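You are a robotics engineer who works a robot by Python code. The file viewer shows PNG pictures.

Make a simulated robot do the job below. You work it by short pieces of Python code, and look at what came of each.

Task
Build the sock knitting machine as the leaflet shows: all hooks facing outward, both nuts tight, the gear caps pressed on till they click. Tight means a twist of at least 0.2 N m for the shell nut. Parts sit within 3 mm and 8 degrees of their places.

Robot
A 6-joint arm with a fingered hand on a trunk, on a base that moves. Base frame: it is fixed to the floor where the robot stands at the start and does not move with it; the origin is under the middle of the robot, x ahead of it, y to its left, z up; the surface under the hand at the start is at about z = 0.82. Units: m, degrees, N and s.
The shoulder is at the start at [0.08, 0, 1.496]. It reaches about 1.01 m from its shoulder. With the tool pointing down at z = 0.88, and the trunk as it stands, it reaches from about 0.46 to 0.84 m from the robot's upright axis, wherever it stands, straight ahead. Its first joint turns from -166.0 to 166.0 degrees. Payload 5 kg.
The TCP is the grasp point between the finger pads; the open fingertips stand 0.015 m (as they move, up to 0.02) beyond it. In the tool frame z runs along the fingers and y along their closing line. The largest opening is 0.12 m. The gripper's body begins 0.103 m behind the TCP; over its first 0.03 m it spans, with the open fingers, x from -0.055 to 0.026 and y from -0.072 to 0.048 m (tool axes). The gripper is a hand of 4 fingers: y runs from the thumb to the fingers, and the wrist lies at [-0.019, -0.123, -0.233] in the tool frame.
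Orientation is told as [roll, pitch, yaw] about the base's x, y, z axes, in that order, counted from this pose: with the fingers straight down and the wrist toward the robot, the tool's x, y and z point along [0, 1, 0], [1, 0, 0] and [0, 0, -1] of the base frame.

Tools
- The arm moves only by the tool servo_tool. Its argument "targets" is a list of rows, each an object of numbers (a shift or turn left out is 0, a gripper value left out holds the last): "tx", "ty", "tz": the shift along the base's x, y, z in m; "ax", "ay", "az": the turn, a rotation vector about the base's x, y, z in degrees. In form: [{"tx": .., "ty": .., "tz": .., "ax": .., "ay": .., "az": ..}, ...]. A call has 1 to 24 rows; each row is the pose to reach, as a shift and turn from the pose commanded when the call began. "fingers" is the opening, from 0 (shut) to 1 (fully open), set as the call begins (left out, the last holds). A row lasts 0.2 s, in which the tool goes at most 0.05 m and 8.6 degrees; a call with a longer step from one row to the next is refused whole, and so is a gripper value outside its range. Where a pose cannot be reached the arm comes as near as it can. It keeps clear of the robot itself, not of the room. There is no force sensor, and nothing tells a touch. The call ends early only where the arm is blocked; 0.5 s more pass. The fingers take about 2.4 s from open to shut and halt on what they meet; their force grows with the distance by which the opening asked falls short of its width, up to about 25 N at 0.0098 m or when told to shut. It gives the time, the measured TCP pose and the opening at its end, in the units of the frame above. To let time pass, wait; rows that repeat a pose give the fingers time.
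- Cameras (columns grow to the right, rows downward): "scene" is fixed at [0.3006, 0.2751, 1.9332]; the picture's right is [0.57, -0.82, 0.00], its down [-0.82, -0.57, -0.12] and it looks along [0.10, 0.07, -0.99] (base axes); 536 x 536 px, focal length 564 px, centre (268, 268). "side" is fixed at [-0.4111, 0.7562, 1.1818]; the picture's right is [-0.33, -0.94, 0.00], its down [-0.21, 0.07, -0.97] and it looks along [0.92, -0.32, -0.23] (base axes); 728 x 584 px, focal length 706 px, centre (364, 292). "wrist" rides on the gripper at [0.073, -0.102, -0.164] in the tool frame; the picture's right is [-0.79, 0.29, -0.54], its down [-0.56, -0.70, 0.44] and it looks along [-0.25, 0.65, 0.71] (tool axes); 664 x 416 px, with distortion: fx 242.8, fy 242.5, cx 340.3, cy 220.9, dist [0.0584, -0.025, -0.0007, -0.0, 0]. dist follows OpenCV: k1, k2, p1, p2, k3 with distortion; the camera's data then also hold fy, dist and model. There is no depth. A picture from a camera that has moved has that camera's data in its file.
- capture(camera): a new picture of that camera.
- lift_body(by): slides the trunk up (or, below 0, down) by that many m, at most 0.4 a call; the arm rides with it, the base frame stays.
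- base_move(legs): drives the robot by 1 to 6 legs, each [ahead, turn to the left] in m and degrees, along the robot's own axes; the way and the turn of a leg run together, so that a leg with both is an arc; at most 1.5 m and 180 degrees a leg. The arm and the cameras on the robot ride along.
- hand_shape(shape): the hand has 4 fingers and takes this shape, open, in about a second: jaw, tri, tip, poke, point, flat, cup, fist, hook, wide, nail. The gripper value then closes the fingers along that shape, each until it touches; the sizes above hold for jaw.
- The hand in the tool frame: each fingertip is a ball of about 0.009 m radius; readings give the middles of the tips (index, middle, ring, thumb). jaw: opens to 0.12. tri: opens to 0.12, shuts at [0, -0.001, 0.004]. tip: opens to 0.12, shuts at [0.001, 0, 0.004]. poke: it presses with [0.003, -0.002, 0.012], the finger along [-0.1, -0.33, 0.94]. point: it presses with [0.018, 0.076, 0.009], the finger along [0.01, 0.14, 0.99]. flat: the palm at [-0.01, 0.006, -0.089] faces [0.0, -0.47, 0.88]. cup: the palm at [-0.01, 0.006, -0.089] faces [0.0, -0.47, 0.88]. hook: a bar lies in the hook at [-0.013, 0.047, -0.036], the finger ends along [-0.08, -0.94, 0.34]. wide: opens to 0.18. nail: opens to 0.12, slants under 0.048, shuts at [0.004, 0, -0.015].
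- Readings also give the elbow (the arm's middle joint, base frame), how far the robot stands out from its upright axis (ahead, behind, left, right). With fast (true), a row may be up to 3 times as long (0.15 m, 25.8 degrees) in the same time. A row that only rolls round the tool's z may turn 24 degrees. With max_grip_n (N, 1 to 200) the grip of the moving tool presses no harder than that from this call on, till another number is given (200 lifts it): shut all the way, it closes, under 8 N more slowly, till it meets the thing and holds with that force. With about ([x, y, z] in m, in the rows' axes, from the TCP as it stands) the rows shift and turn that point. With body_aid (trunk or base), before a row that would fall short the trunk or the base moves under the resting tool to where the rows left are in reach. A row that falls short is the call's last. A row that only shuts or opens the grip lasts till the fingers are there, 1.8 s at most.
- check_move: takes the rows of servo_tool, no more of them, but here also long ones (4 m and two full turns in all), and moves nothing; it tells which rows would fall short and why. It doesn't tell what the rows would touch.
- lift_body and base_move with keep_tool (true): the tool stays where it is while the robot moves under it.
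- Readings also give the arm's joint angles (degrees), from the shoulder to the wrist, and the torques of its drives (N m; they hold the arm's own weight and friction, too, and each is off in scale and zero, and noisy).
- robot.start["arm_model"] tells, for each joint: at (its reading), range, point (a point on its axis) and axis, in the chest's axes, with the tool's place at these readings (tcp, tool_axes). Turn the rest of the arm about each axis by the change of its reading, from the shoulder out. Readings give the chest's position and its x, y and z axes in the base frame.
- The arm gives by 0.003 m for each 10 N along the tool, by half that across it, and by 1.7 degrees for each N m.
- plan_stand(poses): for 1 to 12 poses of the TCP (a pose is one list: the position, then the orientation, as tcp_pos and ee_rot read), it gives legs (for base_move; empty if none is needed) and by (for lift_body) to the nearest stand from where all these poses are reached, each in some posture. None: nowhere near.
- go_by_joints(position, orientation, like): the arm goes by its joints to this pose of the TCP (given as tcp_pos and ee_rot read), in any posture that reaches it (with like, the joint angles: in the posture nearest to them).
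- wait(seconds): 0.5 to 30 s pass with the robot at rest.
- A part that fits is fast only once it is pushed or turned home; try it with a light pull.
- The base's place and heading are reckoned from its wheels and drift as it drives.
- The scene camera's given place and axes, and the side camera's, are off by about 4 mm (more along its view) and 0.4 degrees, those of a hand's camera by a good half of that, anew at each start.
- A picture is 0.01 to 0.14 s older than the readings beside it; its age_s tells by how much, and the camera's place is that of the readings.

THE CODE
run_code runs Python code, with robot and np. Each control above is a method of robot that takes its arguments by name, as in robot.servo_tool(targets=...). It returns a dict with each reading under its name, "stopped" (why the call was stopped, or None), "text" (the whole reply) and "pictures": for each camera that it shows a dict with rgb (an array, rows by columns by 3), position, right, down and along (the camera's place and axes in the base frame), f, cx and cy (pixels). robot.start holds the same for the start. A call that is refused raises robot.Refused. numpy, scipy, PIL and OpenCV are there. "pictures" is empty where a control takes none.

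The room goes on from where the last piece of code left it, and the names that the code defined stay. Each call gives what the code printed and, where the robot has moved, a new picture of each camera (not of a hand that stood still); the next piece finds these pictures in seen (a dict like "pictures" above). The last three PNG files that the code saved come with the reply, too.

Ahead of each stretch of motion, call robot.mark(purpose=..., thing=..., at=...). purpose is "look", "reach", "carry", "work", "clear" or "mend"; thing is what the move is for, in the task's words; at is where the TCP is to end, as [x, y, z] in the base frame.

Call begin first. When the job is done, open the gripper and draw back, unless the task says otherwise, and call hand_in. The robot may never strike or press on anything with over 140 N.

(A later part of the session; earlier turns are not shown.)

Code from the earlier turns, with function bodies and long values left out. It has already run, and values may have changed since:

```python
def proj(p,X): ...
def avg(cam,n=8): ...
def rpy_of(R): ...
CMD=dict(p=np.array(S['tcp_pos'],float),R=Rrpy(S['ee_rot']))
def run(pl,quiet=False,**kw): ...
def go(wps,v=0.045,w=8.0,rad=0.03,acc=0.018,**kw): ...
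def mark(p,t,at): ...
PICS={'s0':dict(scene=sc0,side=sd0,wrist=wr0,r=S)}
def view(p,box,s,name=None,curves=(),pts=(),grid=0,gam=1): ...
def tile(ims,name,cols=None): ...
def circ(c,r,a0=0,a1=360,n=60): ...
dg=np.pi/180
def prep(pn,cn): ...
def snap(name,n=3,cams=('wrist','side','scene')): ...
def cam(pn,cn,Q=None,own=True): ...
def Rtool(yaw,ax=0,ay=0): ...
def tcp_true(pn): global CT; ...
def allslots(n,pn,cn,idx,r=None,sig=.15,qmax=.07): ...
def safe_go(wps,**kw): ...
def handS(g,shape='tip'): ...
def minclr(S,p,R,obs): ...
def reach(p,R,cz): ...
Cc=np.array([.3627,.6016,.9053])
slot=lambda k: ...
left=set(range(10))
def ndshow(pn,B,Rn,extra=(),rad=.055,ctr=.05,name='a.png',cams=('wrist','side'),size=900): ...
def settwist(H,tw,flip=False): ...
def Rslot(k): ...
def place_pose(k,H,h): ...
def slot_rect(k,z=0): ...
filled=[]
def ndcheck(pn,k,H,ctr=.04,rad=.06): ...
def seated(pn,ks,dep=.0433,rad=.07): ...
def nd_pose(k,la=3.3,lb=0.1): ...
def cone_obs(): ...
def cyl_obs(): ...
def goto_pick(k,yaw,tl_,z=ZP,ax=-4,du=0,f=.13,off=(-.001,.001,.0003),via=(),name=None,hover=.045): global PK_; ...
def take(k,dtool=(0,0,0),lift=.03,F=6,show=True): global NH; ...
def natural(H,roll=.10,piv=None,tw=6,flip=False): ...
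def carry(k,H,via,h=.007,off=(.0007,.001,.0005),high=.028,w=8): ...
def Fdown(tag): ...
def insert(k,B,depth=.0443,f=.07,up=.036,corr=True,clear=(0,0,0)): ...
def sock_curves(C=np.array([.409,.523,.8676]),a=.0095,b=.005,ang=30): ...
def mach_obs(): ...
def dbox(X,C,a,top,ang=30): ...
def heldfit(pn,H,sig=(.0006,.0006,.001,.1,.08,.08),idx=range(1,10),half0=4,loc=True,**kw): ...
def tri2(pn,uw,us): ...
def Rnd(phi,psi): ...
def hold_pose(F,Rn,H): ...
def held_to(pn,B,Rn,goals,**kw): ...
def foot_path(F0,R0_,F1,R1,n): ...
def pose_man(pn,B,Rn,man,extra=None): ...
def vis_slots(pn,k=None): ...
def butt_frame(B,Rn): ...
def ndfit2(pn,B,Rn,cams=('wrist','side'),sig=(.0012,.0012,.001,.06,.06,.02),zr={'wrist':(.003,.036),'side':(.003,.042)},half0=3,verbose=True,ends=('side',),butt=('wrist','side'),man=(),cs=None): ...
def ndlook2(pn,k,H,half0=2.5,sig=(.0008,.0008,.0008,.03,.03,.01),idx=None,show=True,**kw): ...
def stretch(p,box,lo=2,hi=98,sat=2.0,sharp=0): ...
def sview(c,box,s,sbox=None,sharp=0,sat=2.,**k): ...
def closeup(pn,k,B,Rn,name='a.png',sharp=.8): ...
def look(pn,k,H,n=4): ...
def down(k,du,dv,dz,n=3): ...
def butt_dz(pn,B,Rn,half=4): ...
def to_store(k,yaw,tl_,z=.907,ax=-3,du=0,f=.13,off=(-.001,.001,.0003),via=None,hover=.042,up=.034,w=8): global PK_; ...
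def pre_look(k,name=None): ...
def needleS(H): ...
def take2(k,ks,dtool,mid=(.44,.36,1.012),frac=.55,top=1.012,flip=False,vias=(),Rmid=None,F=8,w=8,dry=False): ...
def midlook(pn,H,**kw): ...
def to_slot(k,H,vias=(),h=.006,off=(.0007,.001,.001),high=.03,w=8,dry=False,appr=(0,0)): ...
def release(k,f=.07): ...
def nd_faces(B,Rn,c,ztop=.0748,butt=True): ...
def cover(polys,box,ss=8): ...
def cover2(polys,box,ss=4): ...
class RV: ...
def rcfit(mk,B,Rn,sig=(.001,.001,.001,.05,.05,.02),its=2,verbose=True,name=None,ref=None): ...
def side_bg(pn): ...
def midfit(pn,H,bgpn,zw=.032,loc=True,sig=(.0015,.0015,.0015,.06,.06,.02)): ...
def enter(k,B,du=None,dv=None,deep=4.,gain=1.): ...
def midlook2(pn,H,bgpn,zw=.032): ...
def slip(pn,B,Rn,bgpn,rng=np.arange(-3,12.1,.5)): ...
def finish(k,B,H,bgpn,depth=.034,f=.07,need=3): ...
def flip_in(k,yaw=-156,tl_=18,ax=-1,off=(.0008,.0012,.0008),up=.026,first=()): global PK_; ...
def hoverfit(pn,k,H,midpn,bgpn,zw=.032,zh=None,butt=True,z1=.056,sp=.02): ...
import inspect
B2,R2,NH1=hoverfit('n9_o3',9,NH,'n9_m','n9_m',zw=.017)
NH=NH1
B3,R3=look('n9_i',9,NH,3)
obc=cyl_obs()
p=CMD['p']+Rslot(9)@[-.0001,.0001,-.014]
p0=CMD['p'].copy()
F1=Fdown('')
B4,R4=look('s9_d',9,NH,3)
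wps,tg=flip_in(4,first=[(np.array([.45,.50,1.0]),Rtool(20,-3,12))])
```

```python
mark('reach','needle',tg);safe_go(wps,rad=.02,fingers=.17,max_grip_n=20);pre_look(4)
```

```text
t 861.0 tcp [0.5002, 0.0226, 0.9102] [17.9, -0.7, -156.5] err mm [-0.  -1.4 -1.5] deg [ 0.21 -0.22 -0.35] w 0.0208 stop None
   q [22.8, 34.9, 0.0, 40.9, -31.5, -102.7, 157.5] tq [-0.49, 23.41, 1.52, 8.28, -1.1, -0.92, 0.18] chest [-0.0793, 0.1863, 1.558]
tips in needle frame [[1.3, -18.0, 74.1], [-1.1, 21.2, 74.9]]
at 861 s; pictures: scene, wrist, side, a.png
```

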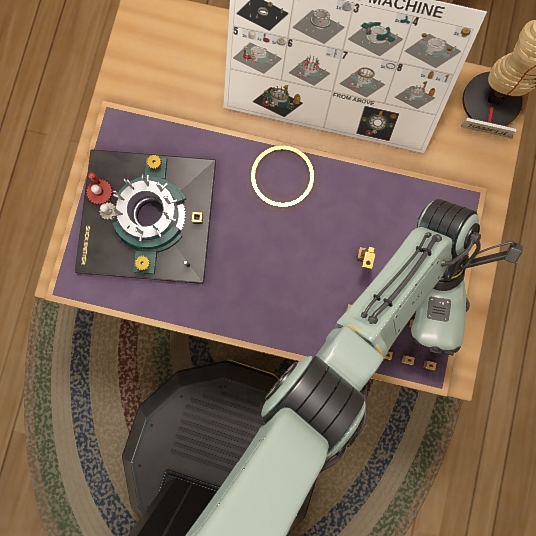

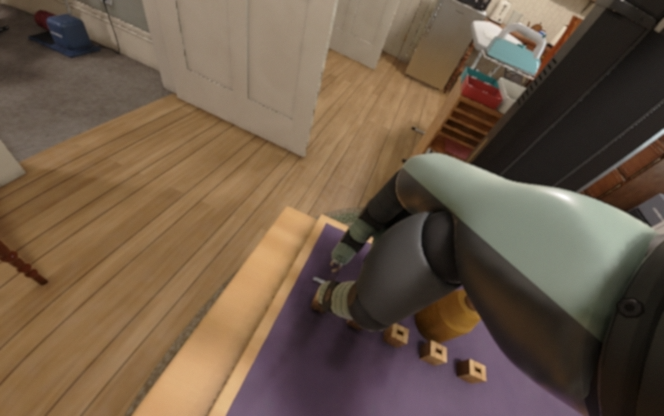

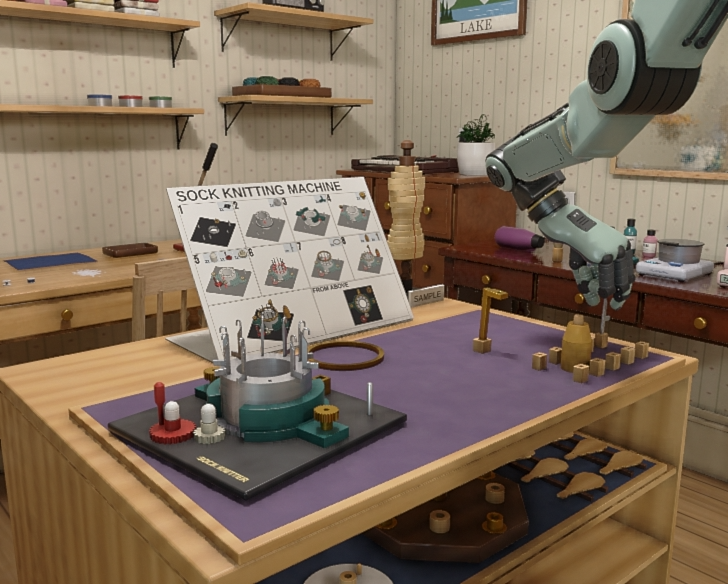

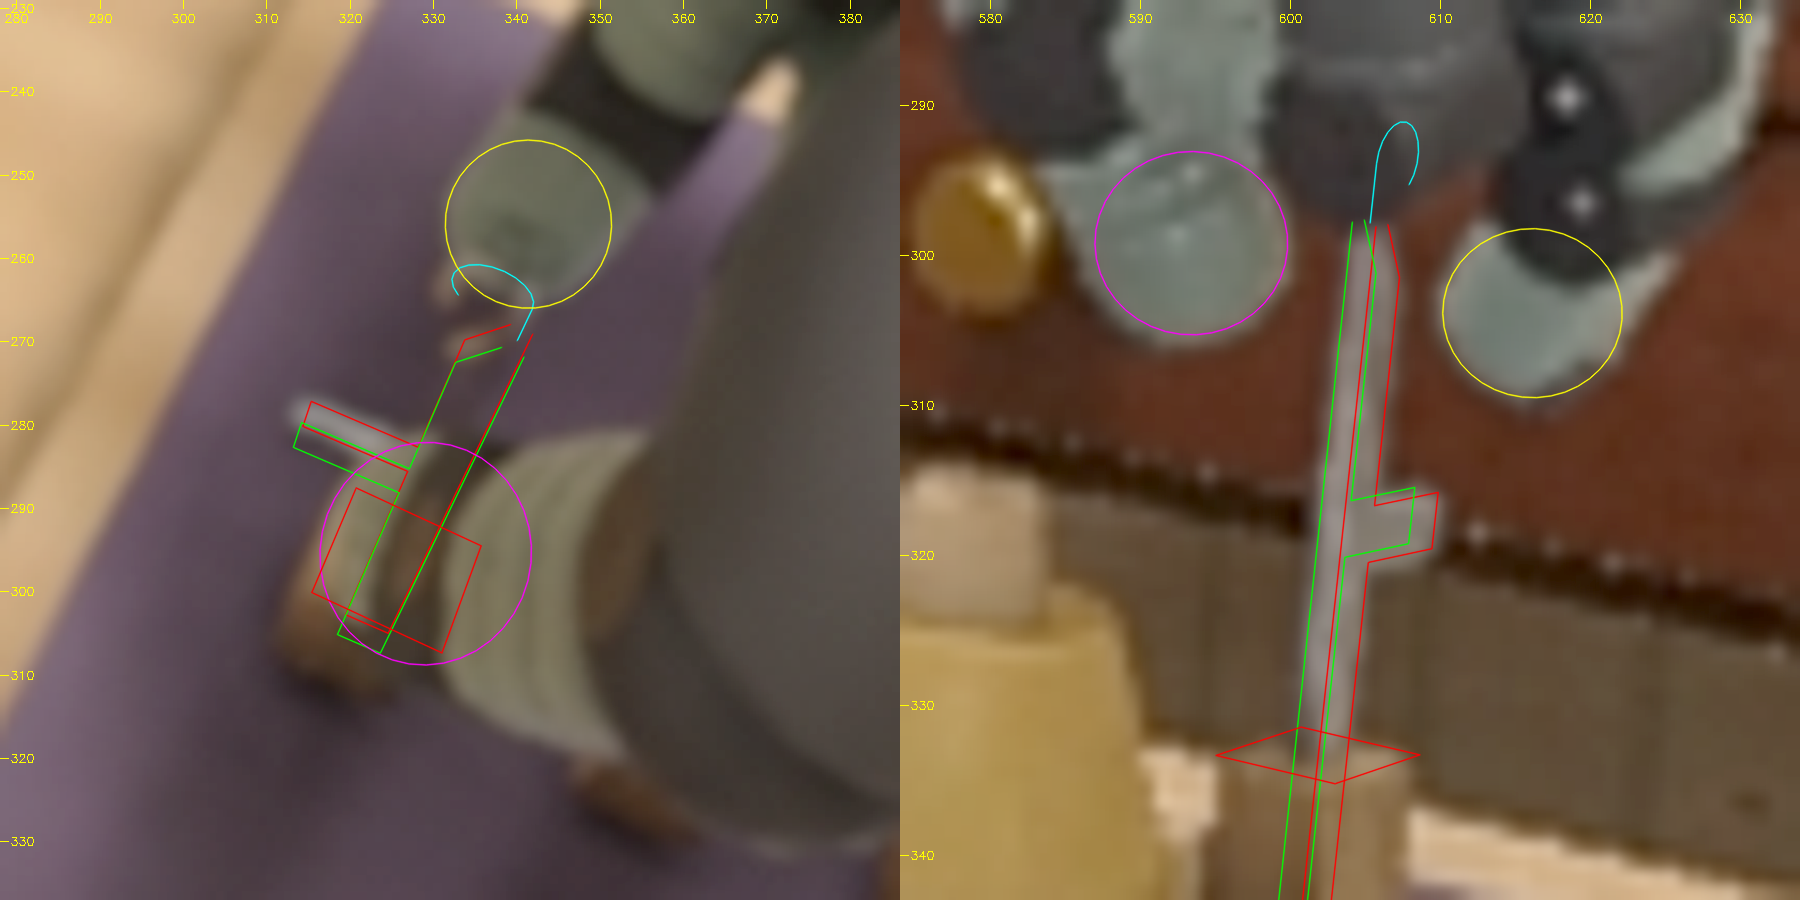

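```python
P0=CMD['p'].copy()
vias=[(P0+[.006,.016,.052],Rtool(-132,-1,20),.02),(np.array([.475,.15,1.0]),Rtool(-98,-2,21)),(np.array([.45,.27,1.003]),Rtool(-62,-2,21))]
H0=take2(4,4,(0,0,0),mid=(.42,.39,1.0),flip=True,Rmid=Rtool(-24,-3,21),vias=vias,dry=True)
pp,Rp=place_pose(4,H0,.007);print(pp,rpy_of(Rp))
obc={**cyl_obs(),**mach_obs()};obc.pop('cyl')
print([minclr(handS(19+.07*120+2),pp+[0,0,-d],Rp,obc) for d in(.022,.03,.04)])
for p_,y_ in[((.36,.46,.997),10),((.31,.52,.995),40),((.285,.575,.995),62),((.295,.605,.993),74)]:
    print(p_,np.round(reach(np.array(p_),Rtool(y_,-3,21),1.558)[0],1),np.round(reach(np.array(p_),Rtool(y_,-3,21),1.558)[1]))
```

```text
22 rows [('blk3', 27), ('blk3', 28), ('blk3', 29)] place rpy [21. -3. 77.] [27.44  0.57]
[0.3201 0.6054 0.9901] [21.3038 -2.8628 76.572 ]
[('h5', 4), ('h5', -1), ('h5', -6)]
(0.36, 0.46, 0.997) 28.6 [-10. -14.   0. 118.   5. -60.  24.]
(0.31, 0.52, 0.995) 32.9 [-11.  -9.   0. 114.  26. -68.  -6.]
(0.285, 0.575, 0.995) 38.0 [-15.  -1.   0. 106.  35. -77. -22.]
(0.295, 0.605, 0.993) 33.1 [-16.   7.   0.  96.  39. -82. -31.]
at 861 s; pictures: scene, wrist, side
```

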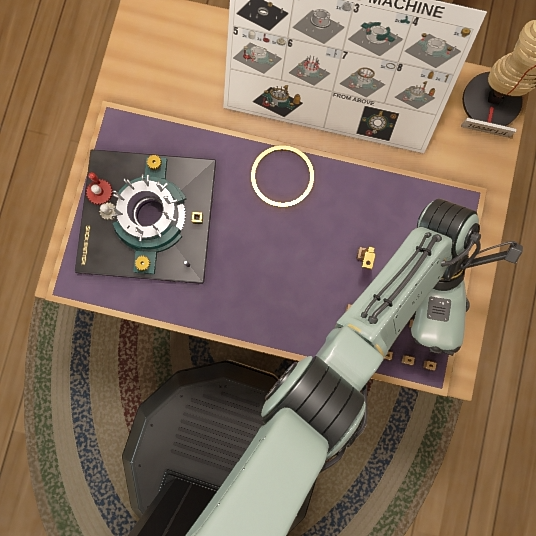

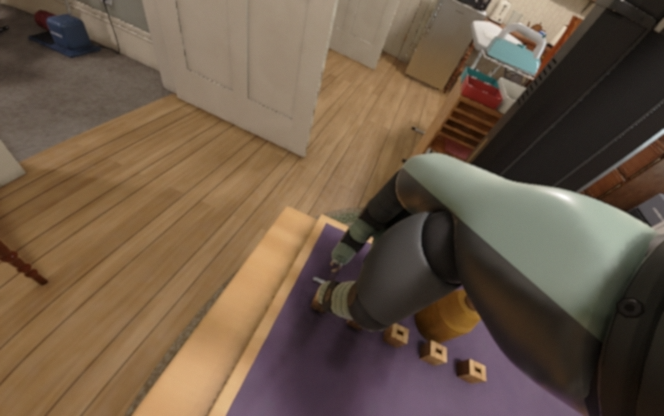

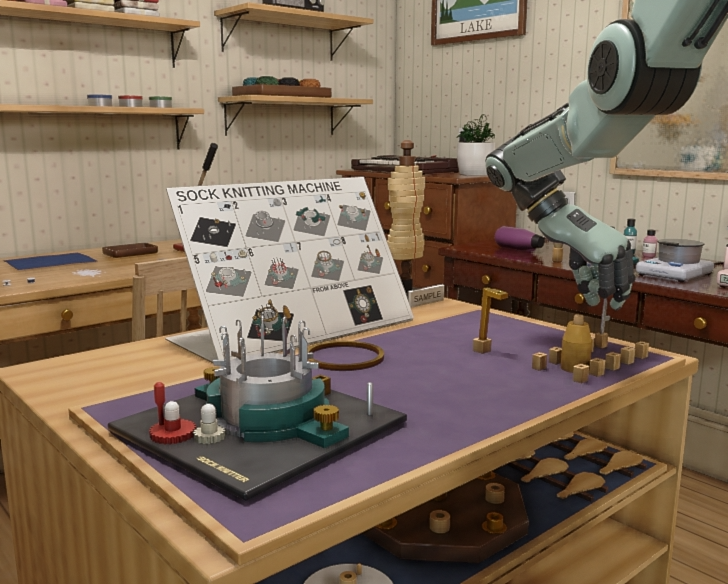

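```python
H0=take2(4,4,(0,0,0),mid=(.42,.39,1.0),flip=True,Rmid=Rtool(-24,-3,21),vias=vias)
NH=midlook2('n10_m',H0,'n1_pre',zw=.017)
print(np.round(NH[0]*1e3,1),np.round(H0[0]*1e3,1),np.round(NH[1][:,2],3),np.round(H0[1][:,2],3))
```

```text
22 rows [('blk3', 27), ('blk3', 28), ('blk3', 29)] place rpy [21. -3. 77.] [27.44  0.57]
t 862.7 gap 16.7 w 0.0001 [[3.0, 6.8, 4.8], [0.6, -9.6, 2.8]]
t 867.6 tcp [0.4219, 0.3897, 0.9986] [20.9, -2.6, -24.6] err mm [ 1.9 -0.3 -1.4] deg [ 0.03  0.35 -0.06] w 0.0001 stop None
   q [-11.2, -11.1, 0.0, 116.3, -21.6, -66.6, 61.6] tq [-0.11, 7.0, 1.15, 11.0, -0.63, 1.2, 0.18] chest [-0.0792, 0.1864, 1.558]
rc [ 0.2  0.  -1.2] [-0.4  0.2  0.4] foot moved [-0.09 -0.5  -1.21] sd [0.08 0.17 0.34] rms [0.9, 13.9]
in hand: foot [-26.3  -0.5  74.7] axis [ 0.386  0.011 -0.923] hook [ 0.914 -0.142  0.38 ]
[-26.3  -0.5  74.7] [-25.2  -3.7  73.6] [ 0.386  0.011 -0.923] [ 0.363  0.05  -0.931]
at 868 s; pictures: scene, wrist, side, b.png, a.png
```

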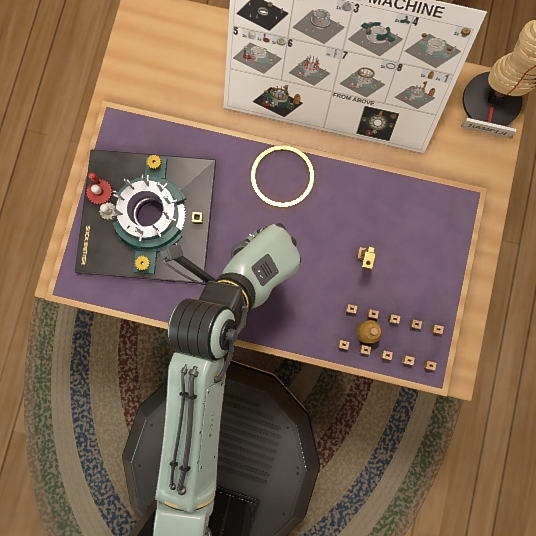

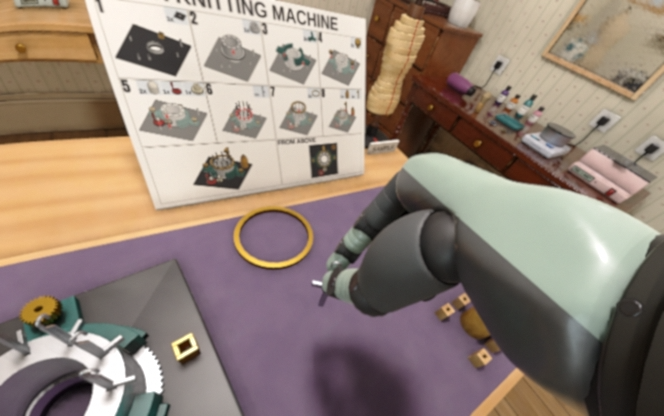

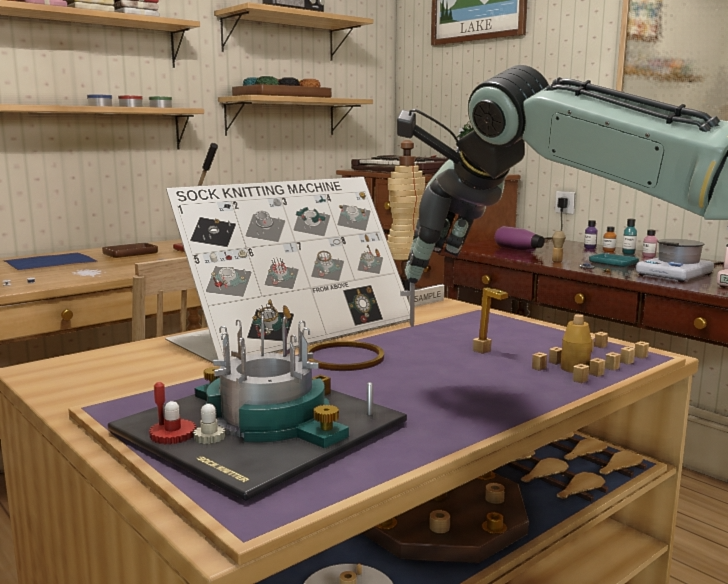

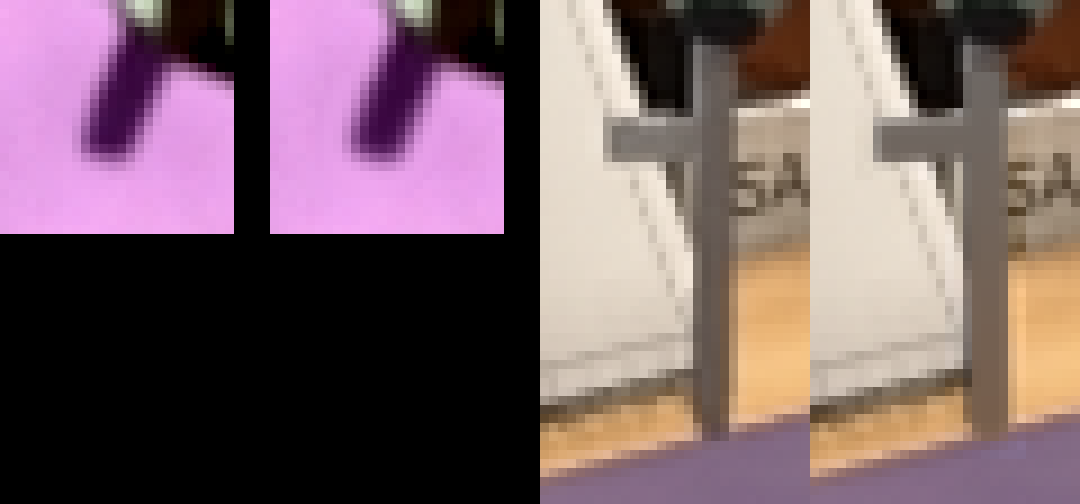

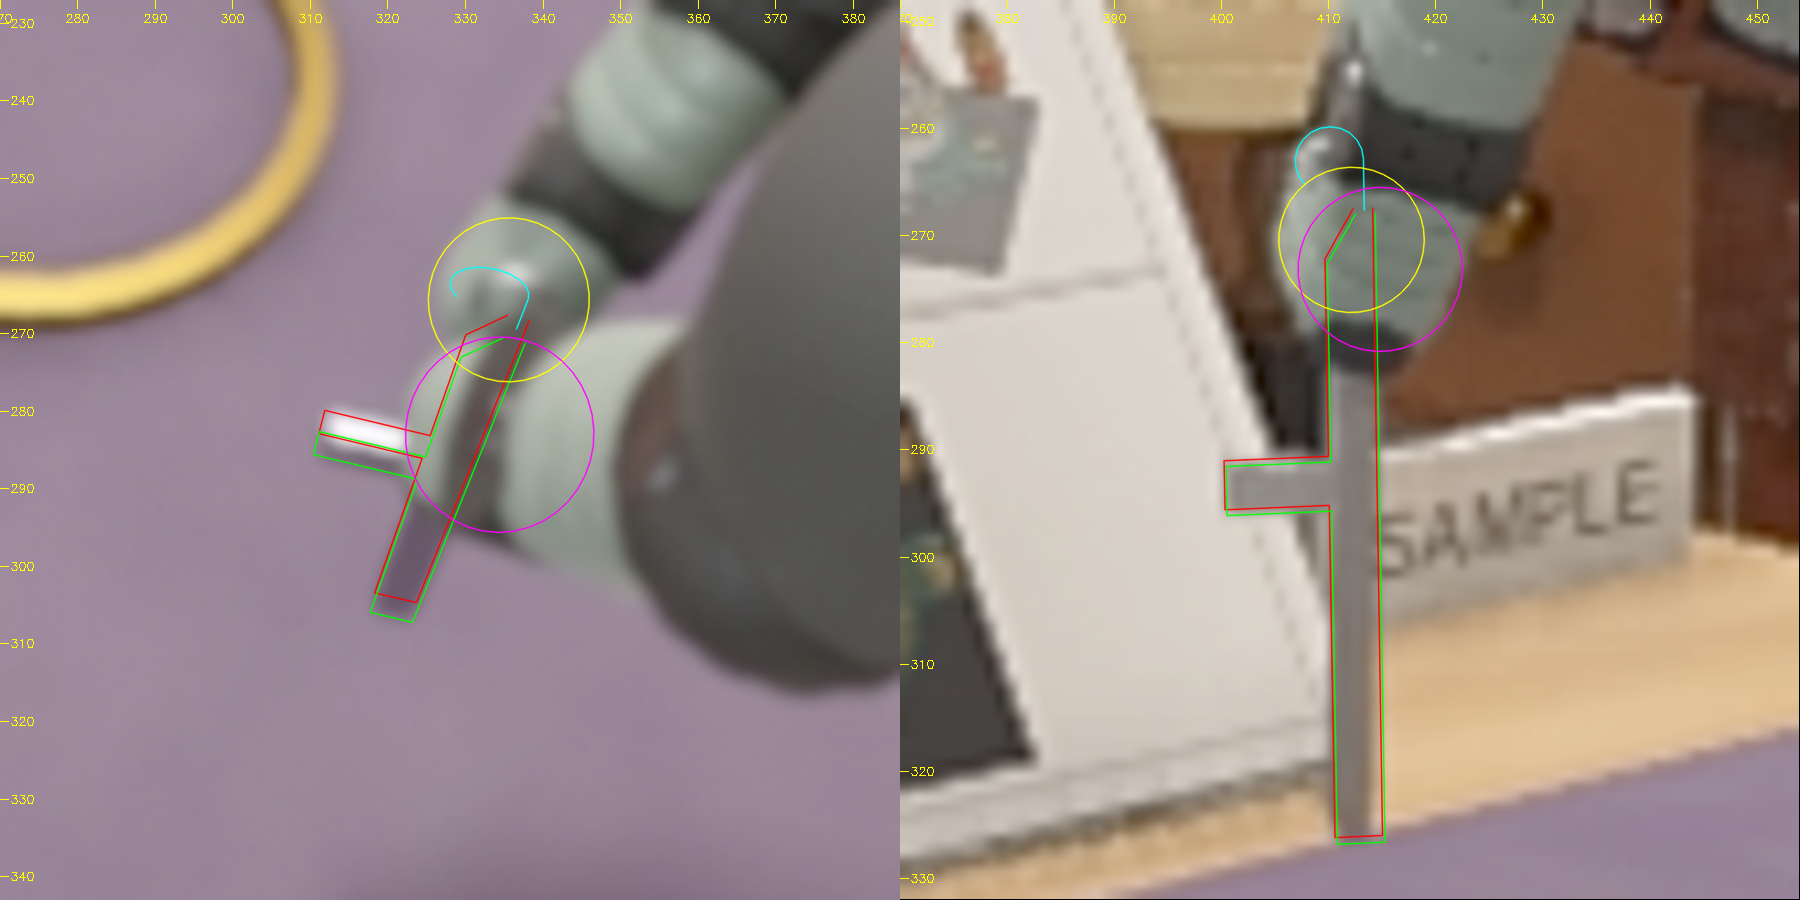

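```python
ok=to_slot(4,NH,vias=[((.345,.475,.998),.33),((.292,.555,.997),.72)],appr=(-.019,-.004),high=.005,dry=True)
ok=to_slot(4,NH,vias=[((.345,.475,.998),.33),((.292,.555,.997),.72)],appr=(-.019,-.004),high=.005)
def look0(pn,H,n=4):
    snap(pn,n,('wrist','side'));PICS[pn]['side']=avg('side',n);prep(pn,'wrist');p,R=tcp_true(pn);print('true-cmd',np.round((p-CMD['p'])*1e3,1));return p+R@H[0],R@H[1]
B1,R1=look0('n10_o',NH);closeup('n10_o',4,B1,R1)
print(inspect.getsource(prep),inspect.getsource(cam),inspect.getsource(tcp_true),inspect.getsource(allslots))
```

```text
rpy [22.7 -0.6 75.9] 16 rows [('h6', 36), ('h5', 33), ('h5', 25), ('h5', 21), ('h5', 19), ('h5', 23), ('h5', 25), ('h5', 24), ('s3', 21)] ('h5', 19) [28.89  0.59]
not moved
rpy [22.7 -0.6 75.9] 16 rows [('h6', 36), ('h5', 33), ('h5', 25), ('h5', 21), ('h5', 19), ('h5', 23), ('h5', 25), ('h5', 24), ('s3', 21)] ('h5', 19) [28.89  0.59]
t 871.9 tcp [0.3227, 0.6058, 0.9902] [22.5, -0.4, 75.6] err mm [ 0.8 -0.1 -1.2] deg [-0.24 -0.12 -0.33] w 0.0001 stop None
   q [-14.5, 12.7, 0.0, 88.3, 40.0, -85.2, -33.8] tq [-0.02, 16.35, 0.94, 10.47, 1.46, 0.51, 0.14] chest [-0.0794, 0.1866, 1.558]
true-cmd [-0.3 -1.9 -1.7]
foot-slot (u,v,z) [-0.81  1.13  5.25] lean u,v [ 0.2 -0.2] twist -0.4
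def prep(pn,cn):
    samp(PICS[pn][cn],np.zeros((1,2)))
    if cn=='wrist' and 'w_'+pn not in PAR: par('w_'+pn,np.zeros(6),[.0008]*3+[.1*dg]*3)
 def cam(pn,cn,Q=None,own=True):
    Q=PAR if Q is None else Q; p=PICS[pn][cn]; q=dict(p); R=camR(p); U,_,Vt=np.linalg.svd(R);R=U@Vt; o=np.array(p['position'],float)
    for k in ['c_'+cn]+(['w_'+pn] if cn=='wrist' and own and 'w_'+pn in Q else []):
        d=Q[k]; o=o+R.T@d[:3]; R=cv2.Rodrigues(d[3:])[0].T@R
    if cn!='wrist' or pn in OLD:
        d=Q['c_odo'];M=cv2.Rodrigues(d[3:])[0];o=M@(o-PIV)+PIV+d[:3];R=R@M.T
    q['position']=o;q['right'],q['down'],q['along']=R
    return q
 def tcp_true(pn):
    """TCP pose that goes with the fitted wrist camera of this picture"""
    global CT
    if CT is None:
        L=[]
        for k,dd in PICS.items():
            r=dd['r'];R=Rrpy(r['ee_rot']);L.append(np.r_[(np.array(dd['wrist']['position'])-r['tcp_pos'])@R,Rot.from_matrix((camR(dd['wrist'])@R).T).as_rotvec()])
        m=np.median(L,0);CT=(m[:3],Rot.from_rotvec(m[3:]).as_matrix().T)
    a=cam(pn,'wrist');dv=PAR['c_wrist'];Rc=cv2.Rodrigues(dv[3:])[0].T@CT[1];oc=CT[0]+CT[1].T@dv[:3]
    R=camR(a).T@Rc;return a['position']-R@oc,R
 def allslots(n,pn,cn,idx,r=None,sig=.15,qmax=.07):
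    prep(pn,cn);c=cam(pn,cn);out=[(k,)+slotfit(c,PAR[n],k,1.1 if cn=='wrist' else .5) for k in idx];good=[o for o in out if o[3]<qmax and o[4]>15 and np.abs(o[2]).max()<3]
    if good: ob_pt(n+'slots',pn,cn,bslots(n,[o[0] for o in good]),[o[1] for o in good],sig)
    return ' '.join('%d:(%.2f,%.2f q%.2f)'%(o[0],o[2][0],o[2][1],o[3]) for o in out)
at 872 s; pictures: scene, wrist, side, a.png
```

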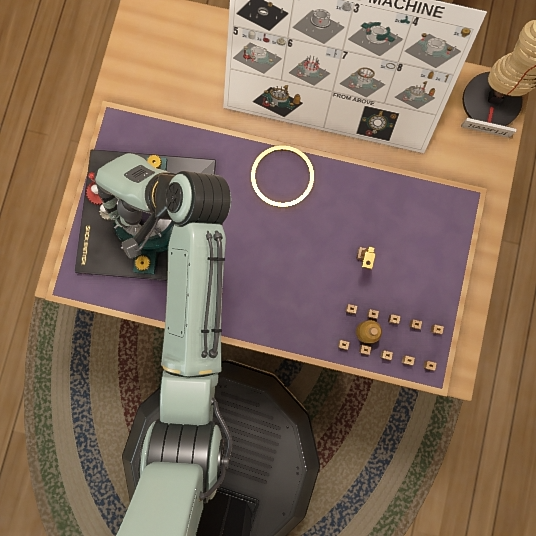

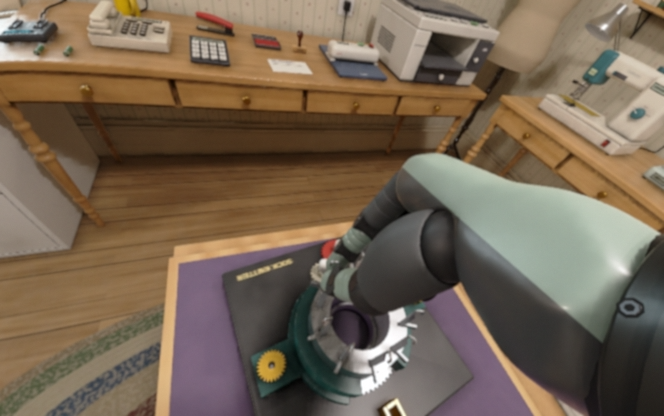

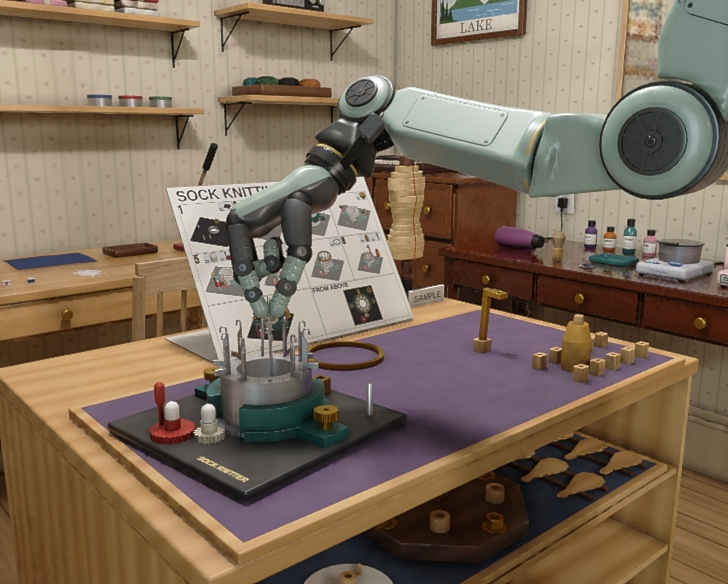

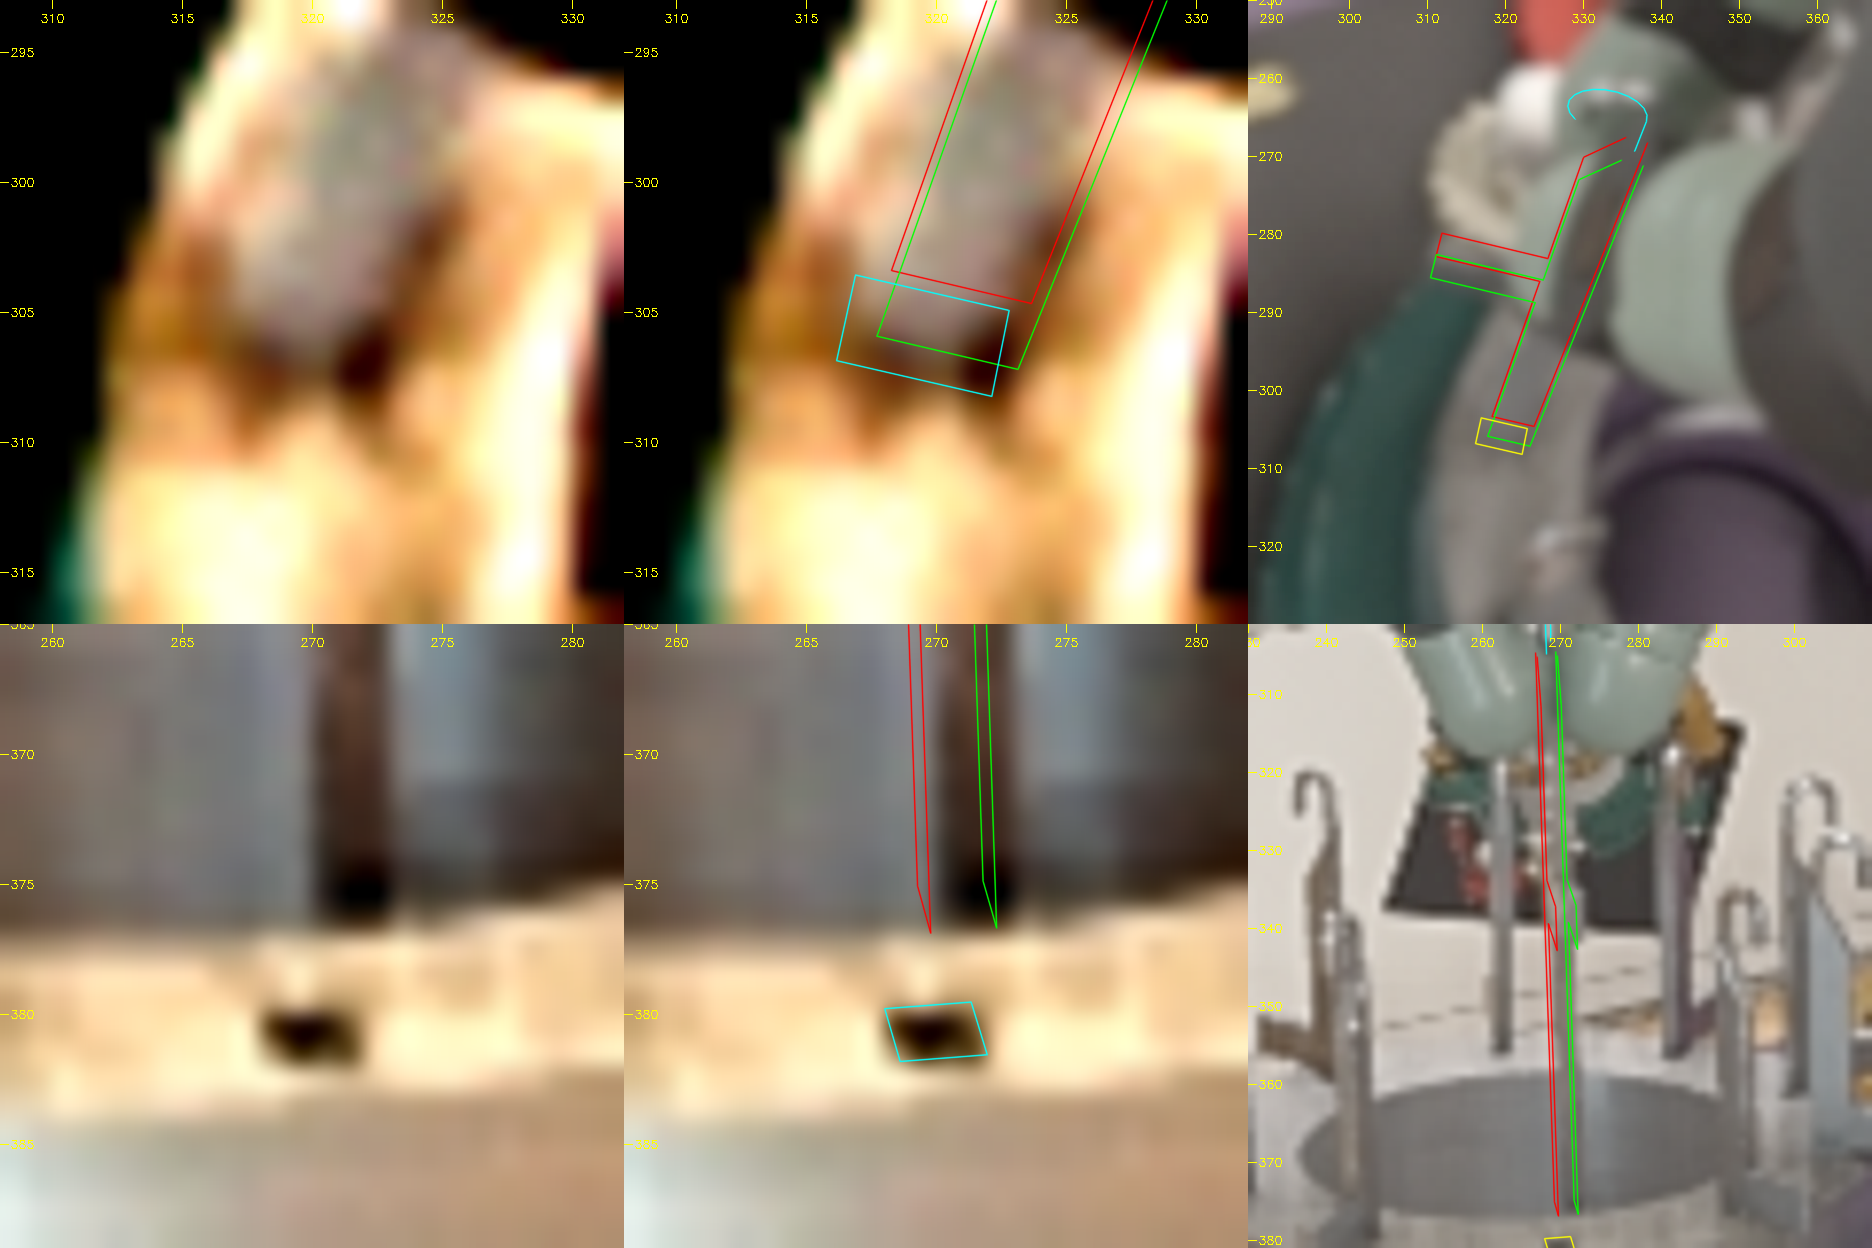

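```python
from scipy.ndimage import map_coordinates
def rimobs(pn,arcs,half=2.5):
    c=cam(pn,'wrist');f=c['f32'];out=[]
    for r_,a0,a1 in arcs:
        for a in np.arange(a0,a1+.1,3.):
            e=np.array([np.cos(a*dg),np.sin(a*dg),0]);t=np.array([-e[1],e[0],0]);P=Cc+e*r_;uv=proj(c,P);tt=proj(c,P+t*1e-3)-uv;tt/=np.linalg.norm(tt);n=np.array([tt[1],-tt[0]]);n*=np.sign(n@(proj(c,P+e*1e-3)-uv))
            s=np.arange(-half,half+.01,.25);Q=uv+s[:,None]*n
            I=np.stack([map_coordinates(f[...,ch],[Q[:,1],Q[:,0]],order=3) for ch in range(3)],1)**2.2;d=I[-1]-I[0]
            if np.linalg.norm(I[-1]**(1/2.2)-I[0]**(1/2.2))<20: continue
            g=((I**(1/2.2)-I[0]**(1/2.2))@(I[-1]**(1/2.2)-I[0]**(1/2.2)))/np.sum((I[-1]**(1/2.2)-I[0]**(1/2.2))**2)
            if g.min()<-.15 or g.max()>1.15: continue
            j=np.argmax(g>.5);s0=s[j-1]+(.5-g[j-1])/(g[j]-g[j-1])*.25;out.append((r_,a,s0,P,uv+s0*n,n))
    return out
import textwrap
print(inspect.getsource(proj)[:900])
for pn in('n9_o2','n8_o3','n10_o'):
    o=rimobs(pn,[(.034,0,359),(.054,0,359)]);print(pn)
    for r_ in(.034,.054): print(r_,' '.join('%d:%.1f'%(x[1],x[2]) for x in o if x[0]==r_))
c=cam('n10_o','wrist');tile([view(c,(295,285,425,385),13,gam=.7,grid=10,curves=[circ(Cc,.034),circ(Cc,.054),slot_rect(4)])],'a.png')
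```

```text
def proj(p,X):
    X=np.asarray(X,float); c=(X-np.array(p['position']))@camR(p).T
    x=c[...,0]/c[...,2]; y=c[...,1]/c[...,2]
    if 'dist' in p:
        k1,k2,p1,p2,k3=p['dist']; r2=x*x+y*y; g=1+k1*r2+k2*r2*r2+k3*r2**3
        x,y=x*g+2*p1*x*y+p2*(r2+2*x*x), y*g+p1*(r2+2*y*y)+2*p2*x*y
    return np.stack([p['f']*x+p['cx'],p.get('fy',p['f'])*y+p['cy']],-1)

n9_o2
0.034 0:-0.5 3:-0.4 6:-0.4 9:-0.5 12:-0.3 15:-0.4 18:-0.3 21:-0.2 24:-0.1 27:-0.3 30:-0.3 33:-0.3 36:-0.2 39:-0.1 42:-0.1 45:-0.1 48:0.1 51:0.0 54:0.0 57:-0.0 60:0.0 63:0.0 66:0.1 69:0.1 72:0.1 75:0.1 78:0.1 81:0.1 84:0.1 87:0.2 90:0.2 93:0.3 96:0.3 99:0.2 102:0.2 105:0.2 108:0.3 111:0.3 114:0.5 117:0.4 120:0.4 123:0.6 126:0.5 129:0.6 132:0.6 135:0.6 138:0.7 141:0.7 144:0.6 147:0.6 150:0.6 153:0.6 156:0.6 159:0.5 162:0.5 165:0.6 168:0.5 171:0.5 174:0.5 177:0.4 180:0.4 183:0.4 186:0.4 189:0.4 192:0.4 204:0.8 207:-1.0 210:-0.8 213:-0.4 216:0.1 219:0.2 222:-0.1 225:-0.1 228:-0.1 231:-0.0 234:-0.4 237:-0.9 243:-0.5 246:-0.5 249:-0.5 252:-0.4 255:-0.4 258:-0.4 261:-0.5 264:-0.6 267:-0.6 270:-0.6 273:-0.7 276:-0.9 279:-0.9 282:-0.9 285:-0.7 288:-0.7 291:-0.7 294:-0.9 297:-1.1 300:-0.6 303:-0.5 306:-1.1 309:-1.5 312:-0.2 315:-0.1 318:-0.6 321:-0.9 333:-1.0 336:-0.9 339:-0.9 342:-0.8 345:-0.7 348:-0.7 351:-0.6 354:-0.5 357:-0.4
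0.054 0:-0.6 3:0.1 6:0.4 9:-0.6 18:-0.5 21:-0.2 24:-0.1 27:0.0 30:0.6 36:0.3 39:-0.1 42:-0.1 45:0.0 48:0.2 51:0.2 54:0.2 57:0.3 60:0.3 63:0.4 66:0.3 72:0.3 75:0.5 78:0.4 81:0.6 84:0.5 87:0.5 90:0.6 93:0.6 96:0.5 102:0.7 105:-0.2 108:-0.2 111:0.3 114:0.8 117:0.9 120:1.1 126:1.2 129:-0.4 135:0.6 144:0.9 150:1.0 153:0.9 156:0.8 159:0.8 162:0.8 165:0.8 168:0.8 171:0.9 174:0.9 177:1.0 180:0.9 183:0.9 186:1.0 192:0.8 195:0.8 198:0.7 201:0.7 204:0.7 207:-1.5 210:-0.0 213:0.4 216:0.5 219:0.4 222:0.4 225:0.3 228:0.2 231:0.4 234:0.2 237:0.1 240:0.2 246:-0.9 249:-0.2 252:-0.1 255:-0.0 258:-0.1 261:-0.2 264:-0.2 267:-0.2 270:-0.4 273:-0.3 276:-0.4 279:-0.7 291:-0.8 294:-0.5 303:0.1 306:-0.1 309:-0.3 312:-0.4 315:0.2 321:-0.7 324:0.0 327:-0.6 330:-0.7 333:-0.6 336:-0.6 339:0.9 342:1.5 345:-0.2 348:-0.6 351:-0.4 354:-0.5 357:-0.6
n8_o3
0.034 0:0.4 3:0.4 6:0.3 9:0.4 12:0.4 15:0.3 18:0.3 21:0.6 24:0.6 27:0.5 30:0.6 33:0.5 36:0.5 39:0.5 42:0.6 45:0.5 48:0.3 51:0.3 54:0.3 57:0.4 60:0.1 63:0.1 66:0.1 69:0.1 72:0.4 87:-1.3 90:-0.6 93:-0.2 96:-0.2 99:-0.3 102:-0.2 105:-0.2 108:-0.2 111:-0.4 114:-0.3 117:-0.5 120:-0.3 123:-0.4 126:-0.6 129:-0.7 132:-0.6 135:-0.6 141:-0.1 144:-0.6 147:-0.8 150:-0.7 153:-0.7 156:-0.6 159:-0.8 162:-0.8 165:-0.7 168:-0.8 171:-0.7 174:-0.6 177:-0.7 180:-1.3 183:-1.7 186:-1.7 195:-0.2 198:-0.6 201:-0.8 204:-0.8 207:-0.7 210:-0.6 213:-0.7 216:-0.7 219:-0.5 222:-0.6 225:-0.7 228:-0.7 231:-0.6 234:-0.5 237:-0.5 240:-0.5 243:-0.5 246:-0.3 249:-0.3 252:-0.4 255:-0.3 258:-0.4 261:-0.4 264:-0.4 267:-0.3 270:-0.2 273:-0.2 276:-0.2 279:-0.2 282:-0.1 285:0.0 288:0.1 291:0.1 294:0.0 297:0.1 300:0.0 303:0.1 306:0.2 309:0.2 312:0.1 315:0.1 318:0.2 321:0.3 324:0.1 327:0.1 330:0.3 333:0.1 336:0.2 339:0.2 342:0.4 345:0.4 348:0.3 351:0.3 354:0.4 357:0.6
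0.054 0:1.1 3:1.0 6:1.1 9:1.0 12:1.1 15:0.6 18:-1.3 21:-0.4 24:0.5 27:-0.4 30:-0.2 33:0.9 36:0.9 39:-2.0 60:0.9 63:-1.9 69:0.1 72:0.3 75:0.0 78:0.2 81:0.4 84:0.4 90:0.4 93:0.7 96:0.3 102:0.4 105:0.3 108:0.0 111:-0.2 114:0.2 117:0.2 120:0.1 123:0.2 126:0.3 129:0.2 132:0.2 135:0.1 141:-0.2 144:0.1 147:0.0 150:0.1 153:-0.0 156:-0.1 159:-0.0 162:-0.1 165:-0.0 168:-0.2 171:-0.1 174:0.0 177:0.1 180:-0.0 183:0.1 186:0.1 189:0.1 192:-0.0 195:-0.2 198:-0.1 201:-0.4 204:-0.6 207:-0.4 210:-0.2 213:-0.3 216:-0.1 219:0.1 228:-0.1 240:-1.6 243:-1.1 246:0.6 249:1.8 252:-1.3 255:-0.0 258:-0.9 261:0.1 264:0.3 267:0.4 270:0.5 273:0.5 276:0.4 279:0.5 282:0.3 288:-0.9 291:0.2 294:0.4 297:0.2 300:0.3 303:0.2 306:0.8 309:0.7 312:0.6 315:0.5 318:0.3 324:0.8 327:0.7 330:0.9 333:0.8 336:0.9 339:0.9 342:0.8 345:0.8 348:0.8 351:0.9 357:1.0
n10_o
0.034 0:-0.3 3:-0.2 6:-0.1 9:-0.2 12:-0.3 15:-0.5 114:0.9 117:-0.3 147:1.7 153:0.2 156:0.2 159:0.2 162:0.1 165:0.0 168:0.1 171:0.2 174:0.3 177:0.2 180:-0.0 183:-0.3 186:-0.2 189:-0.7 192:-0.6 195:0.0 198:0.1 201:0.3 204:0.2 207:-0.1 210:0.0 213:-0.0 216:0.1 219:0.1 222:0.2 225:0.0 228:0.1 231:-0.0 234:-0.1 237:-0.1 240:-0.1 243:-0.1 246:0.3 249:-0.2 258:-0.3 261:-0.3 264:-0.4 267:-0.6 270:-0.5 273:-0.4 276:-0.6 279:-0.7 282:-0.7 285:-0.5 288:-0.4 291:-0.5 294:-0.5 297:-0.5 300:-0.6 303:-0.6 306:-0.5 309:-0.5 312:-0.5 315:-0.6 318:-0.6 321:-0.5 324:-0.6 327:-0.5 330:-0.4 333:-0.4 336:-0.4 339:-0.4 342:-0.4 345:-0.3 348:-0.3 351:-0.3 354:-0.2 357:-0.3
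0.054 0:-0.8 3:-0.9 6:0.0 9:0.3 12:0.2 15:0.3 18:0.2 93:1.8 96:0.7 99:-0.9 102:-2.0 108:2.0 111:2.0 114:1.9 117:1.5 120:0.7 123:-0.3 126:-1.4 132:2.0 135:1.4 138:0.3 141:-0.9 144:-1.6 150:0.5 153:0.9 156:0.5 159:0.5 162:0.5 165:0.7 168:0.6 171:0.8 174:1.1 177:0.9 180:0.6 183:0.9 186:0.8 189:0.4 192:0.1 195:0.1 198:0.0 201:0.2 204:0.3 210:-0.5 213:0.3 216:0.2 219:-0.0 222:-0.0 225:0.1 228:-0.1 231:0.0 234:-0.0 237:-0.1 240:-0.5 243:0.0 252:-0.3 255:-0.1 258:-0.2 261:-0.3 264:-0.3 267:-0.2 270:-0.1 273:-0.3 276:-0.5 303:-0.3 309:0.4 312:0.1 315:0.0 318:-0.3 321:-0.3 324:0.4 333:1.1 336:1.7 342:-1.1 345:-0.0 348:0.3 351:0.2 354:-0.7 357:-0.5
at 872 s; pictures: a.png
```

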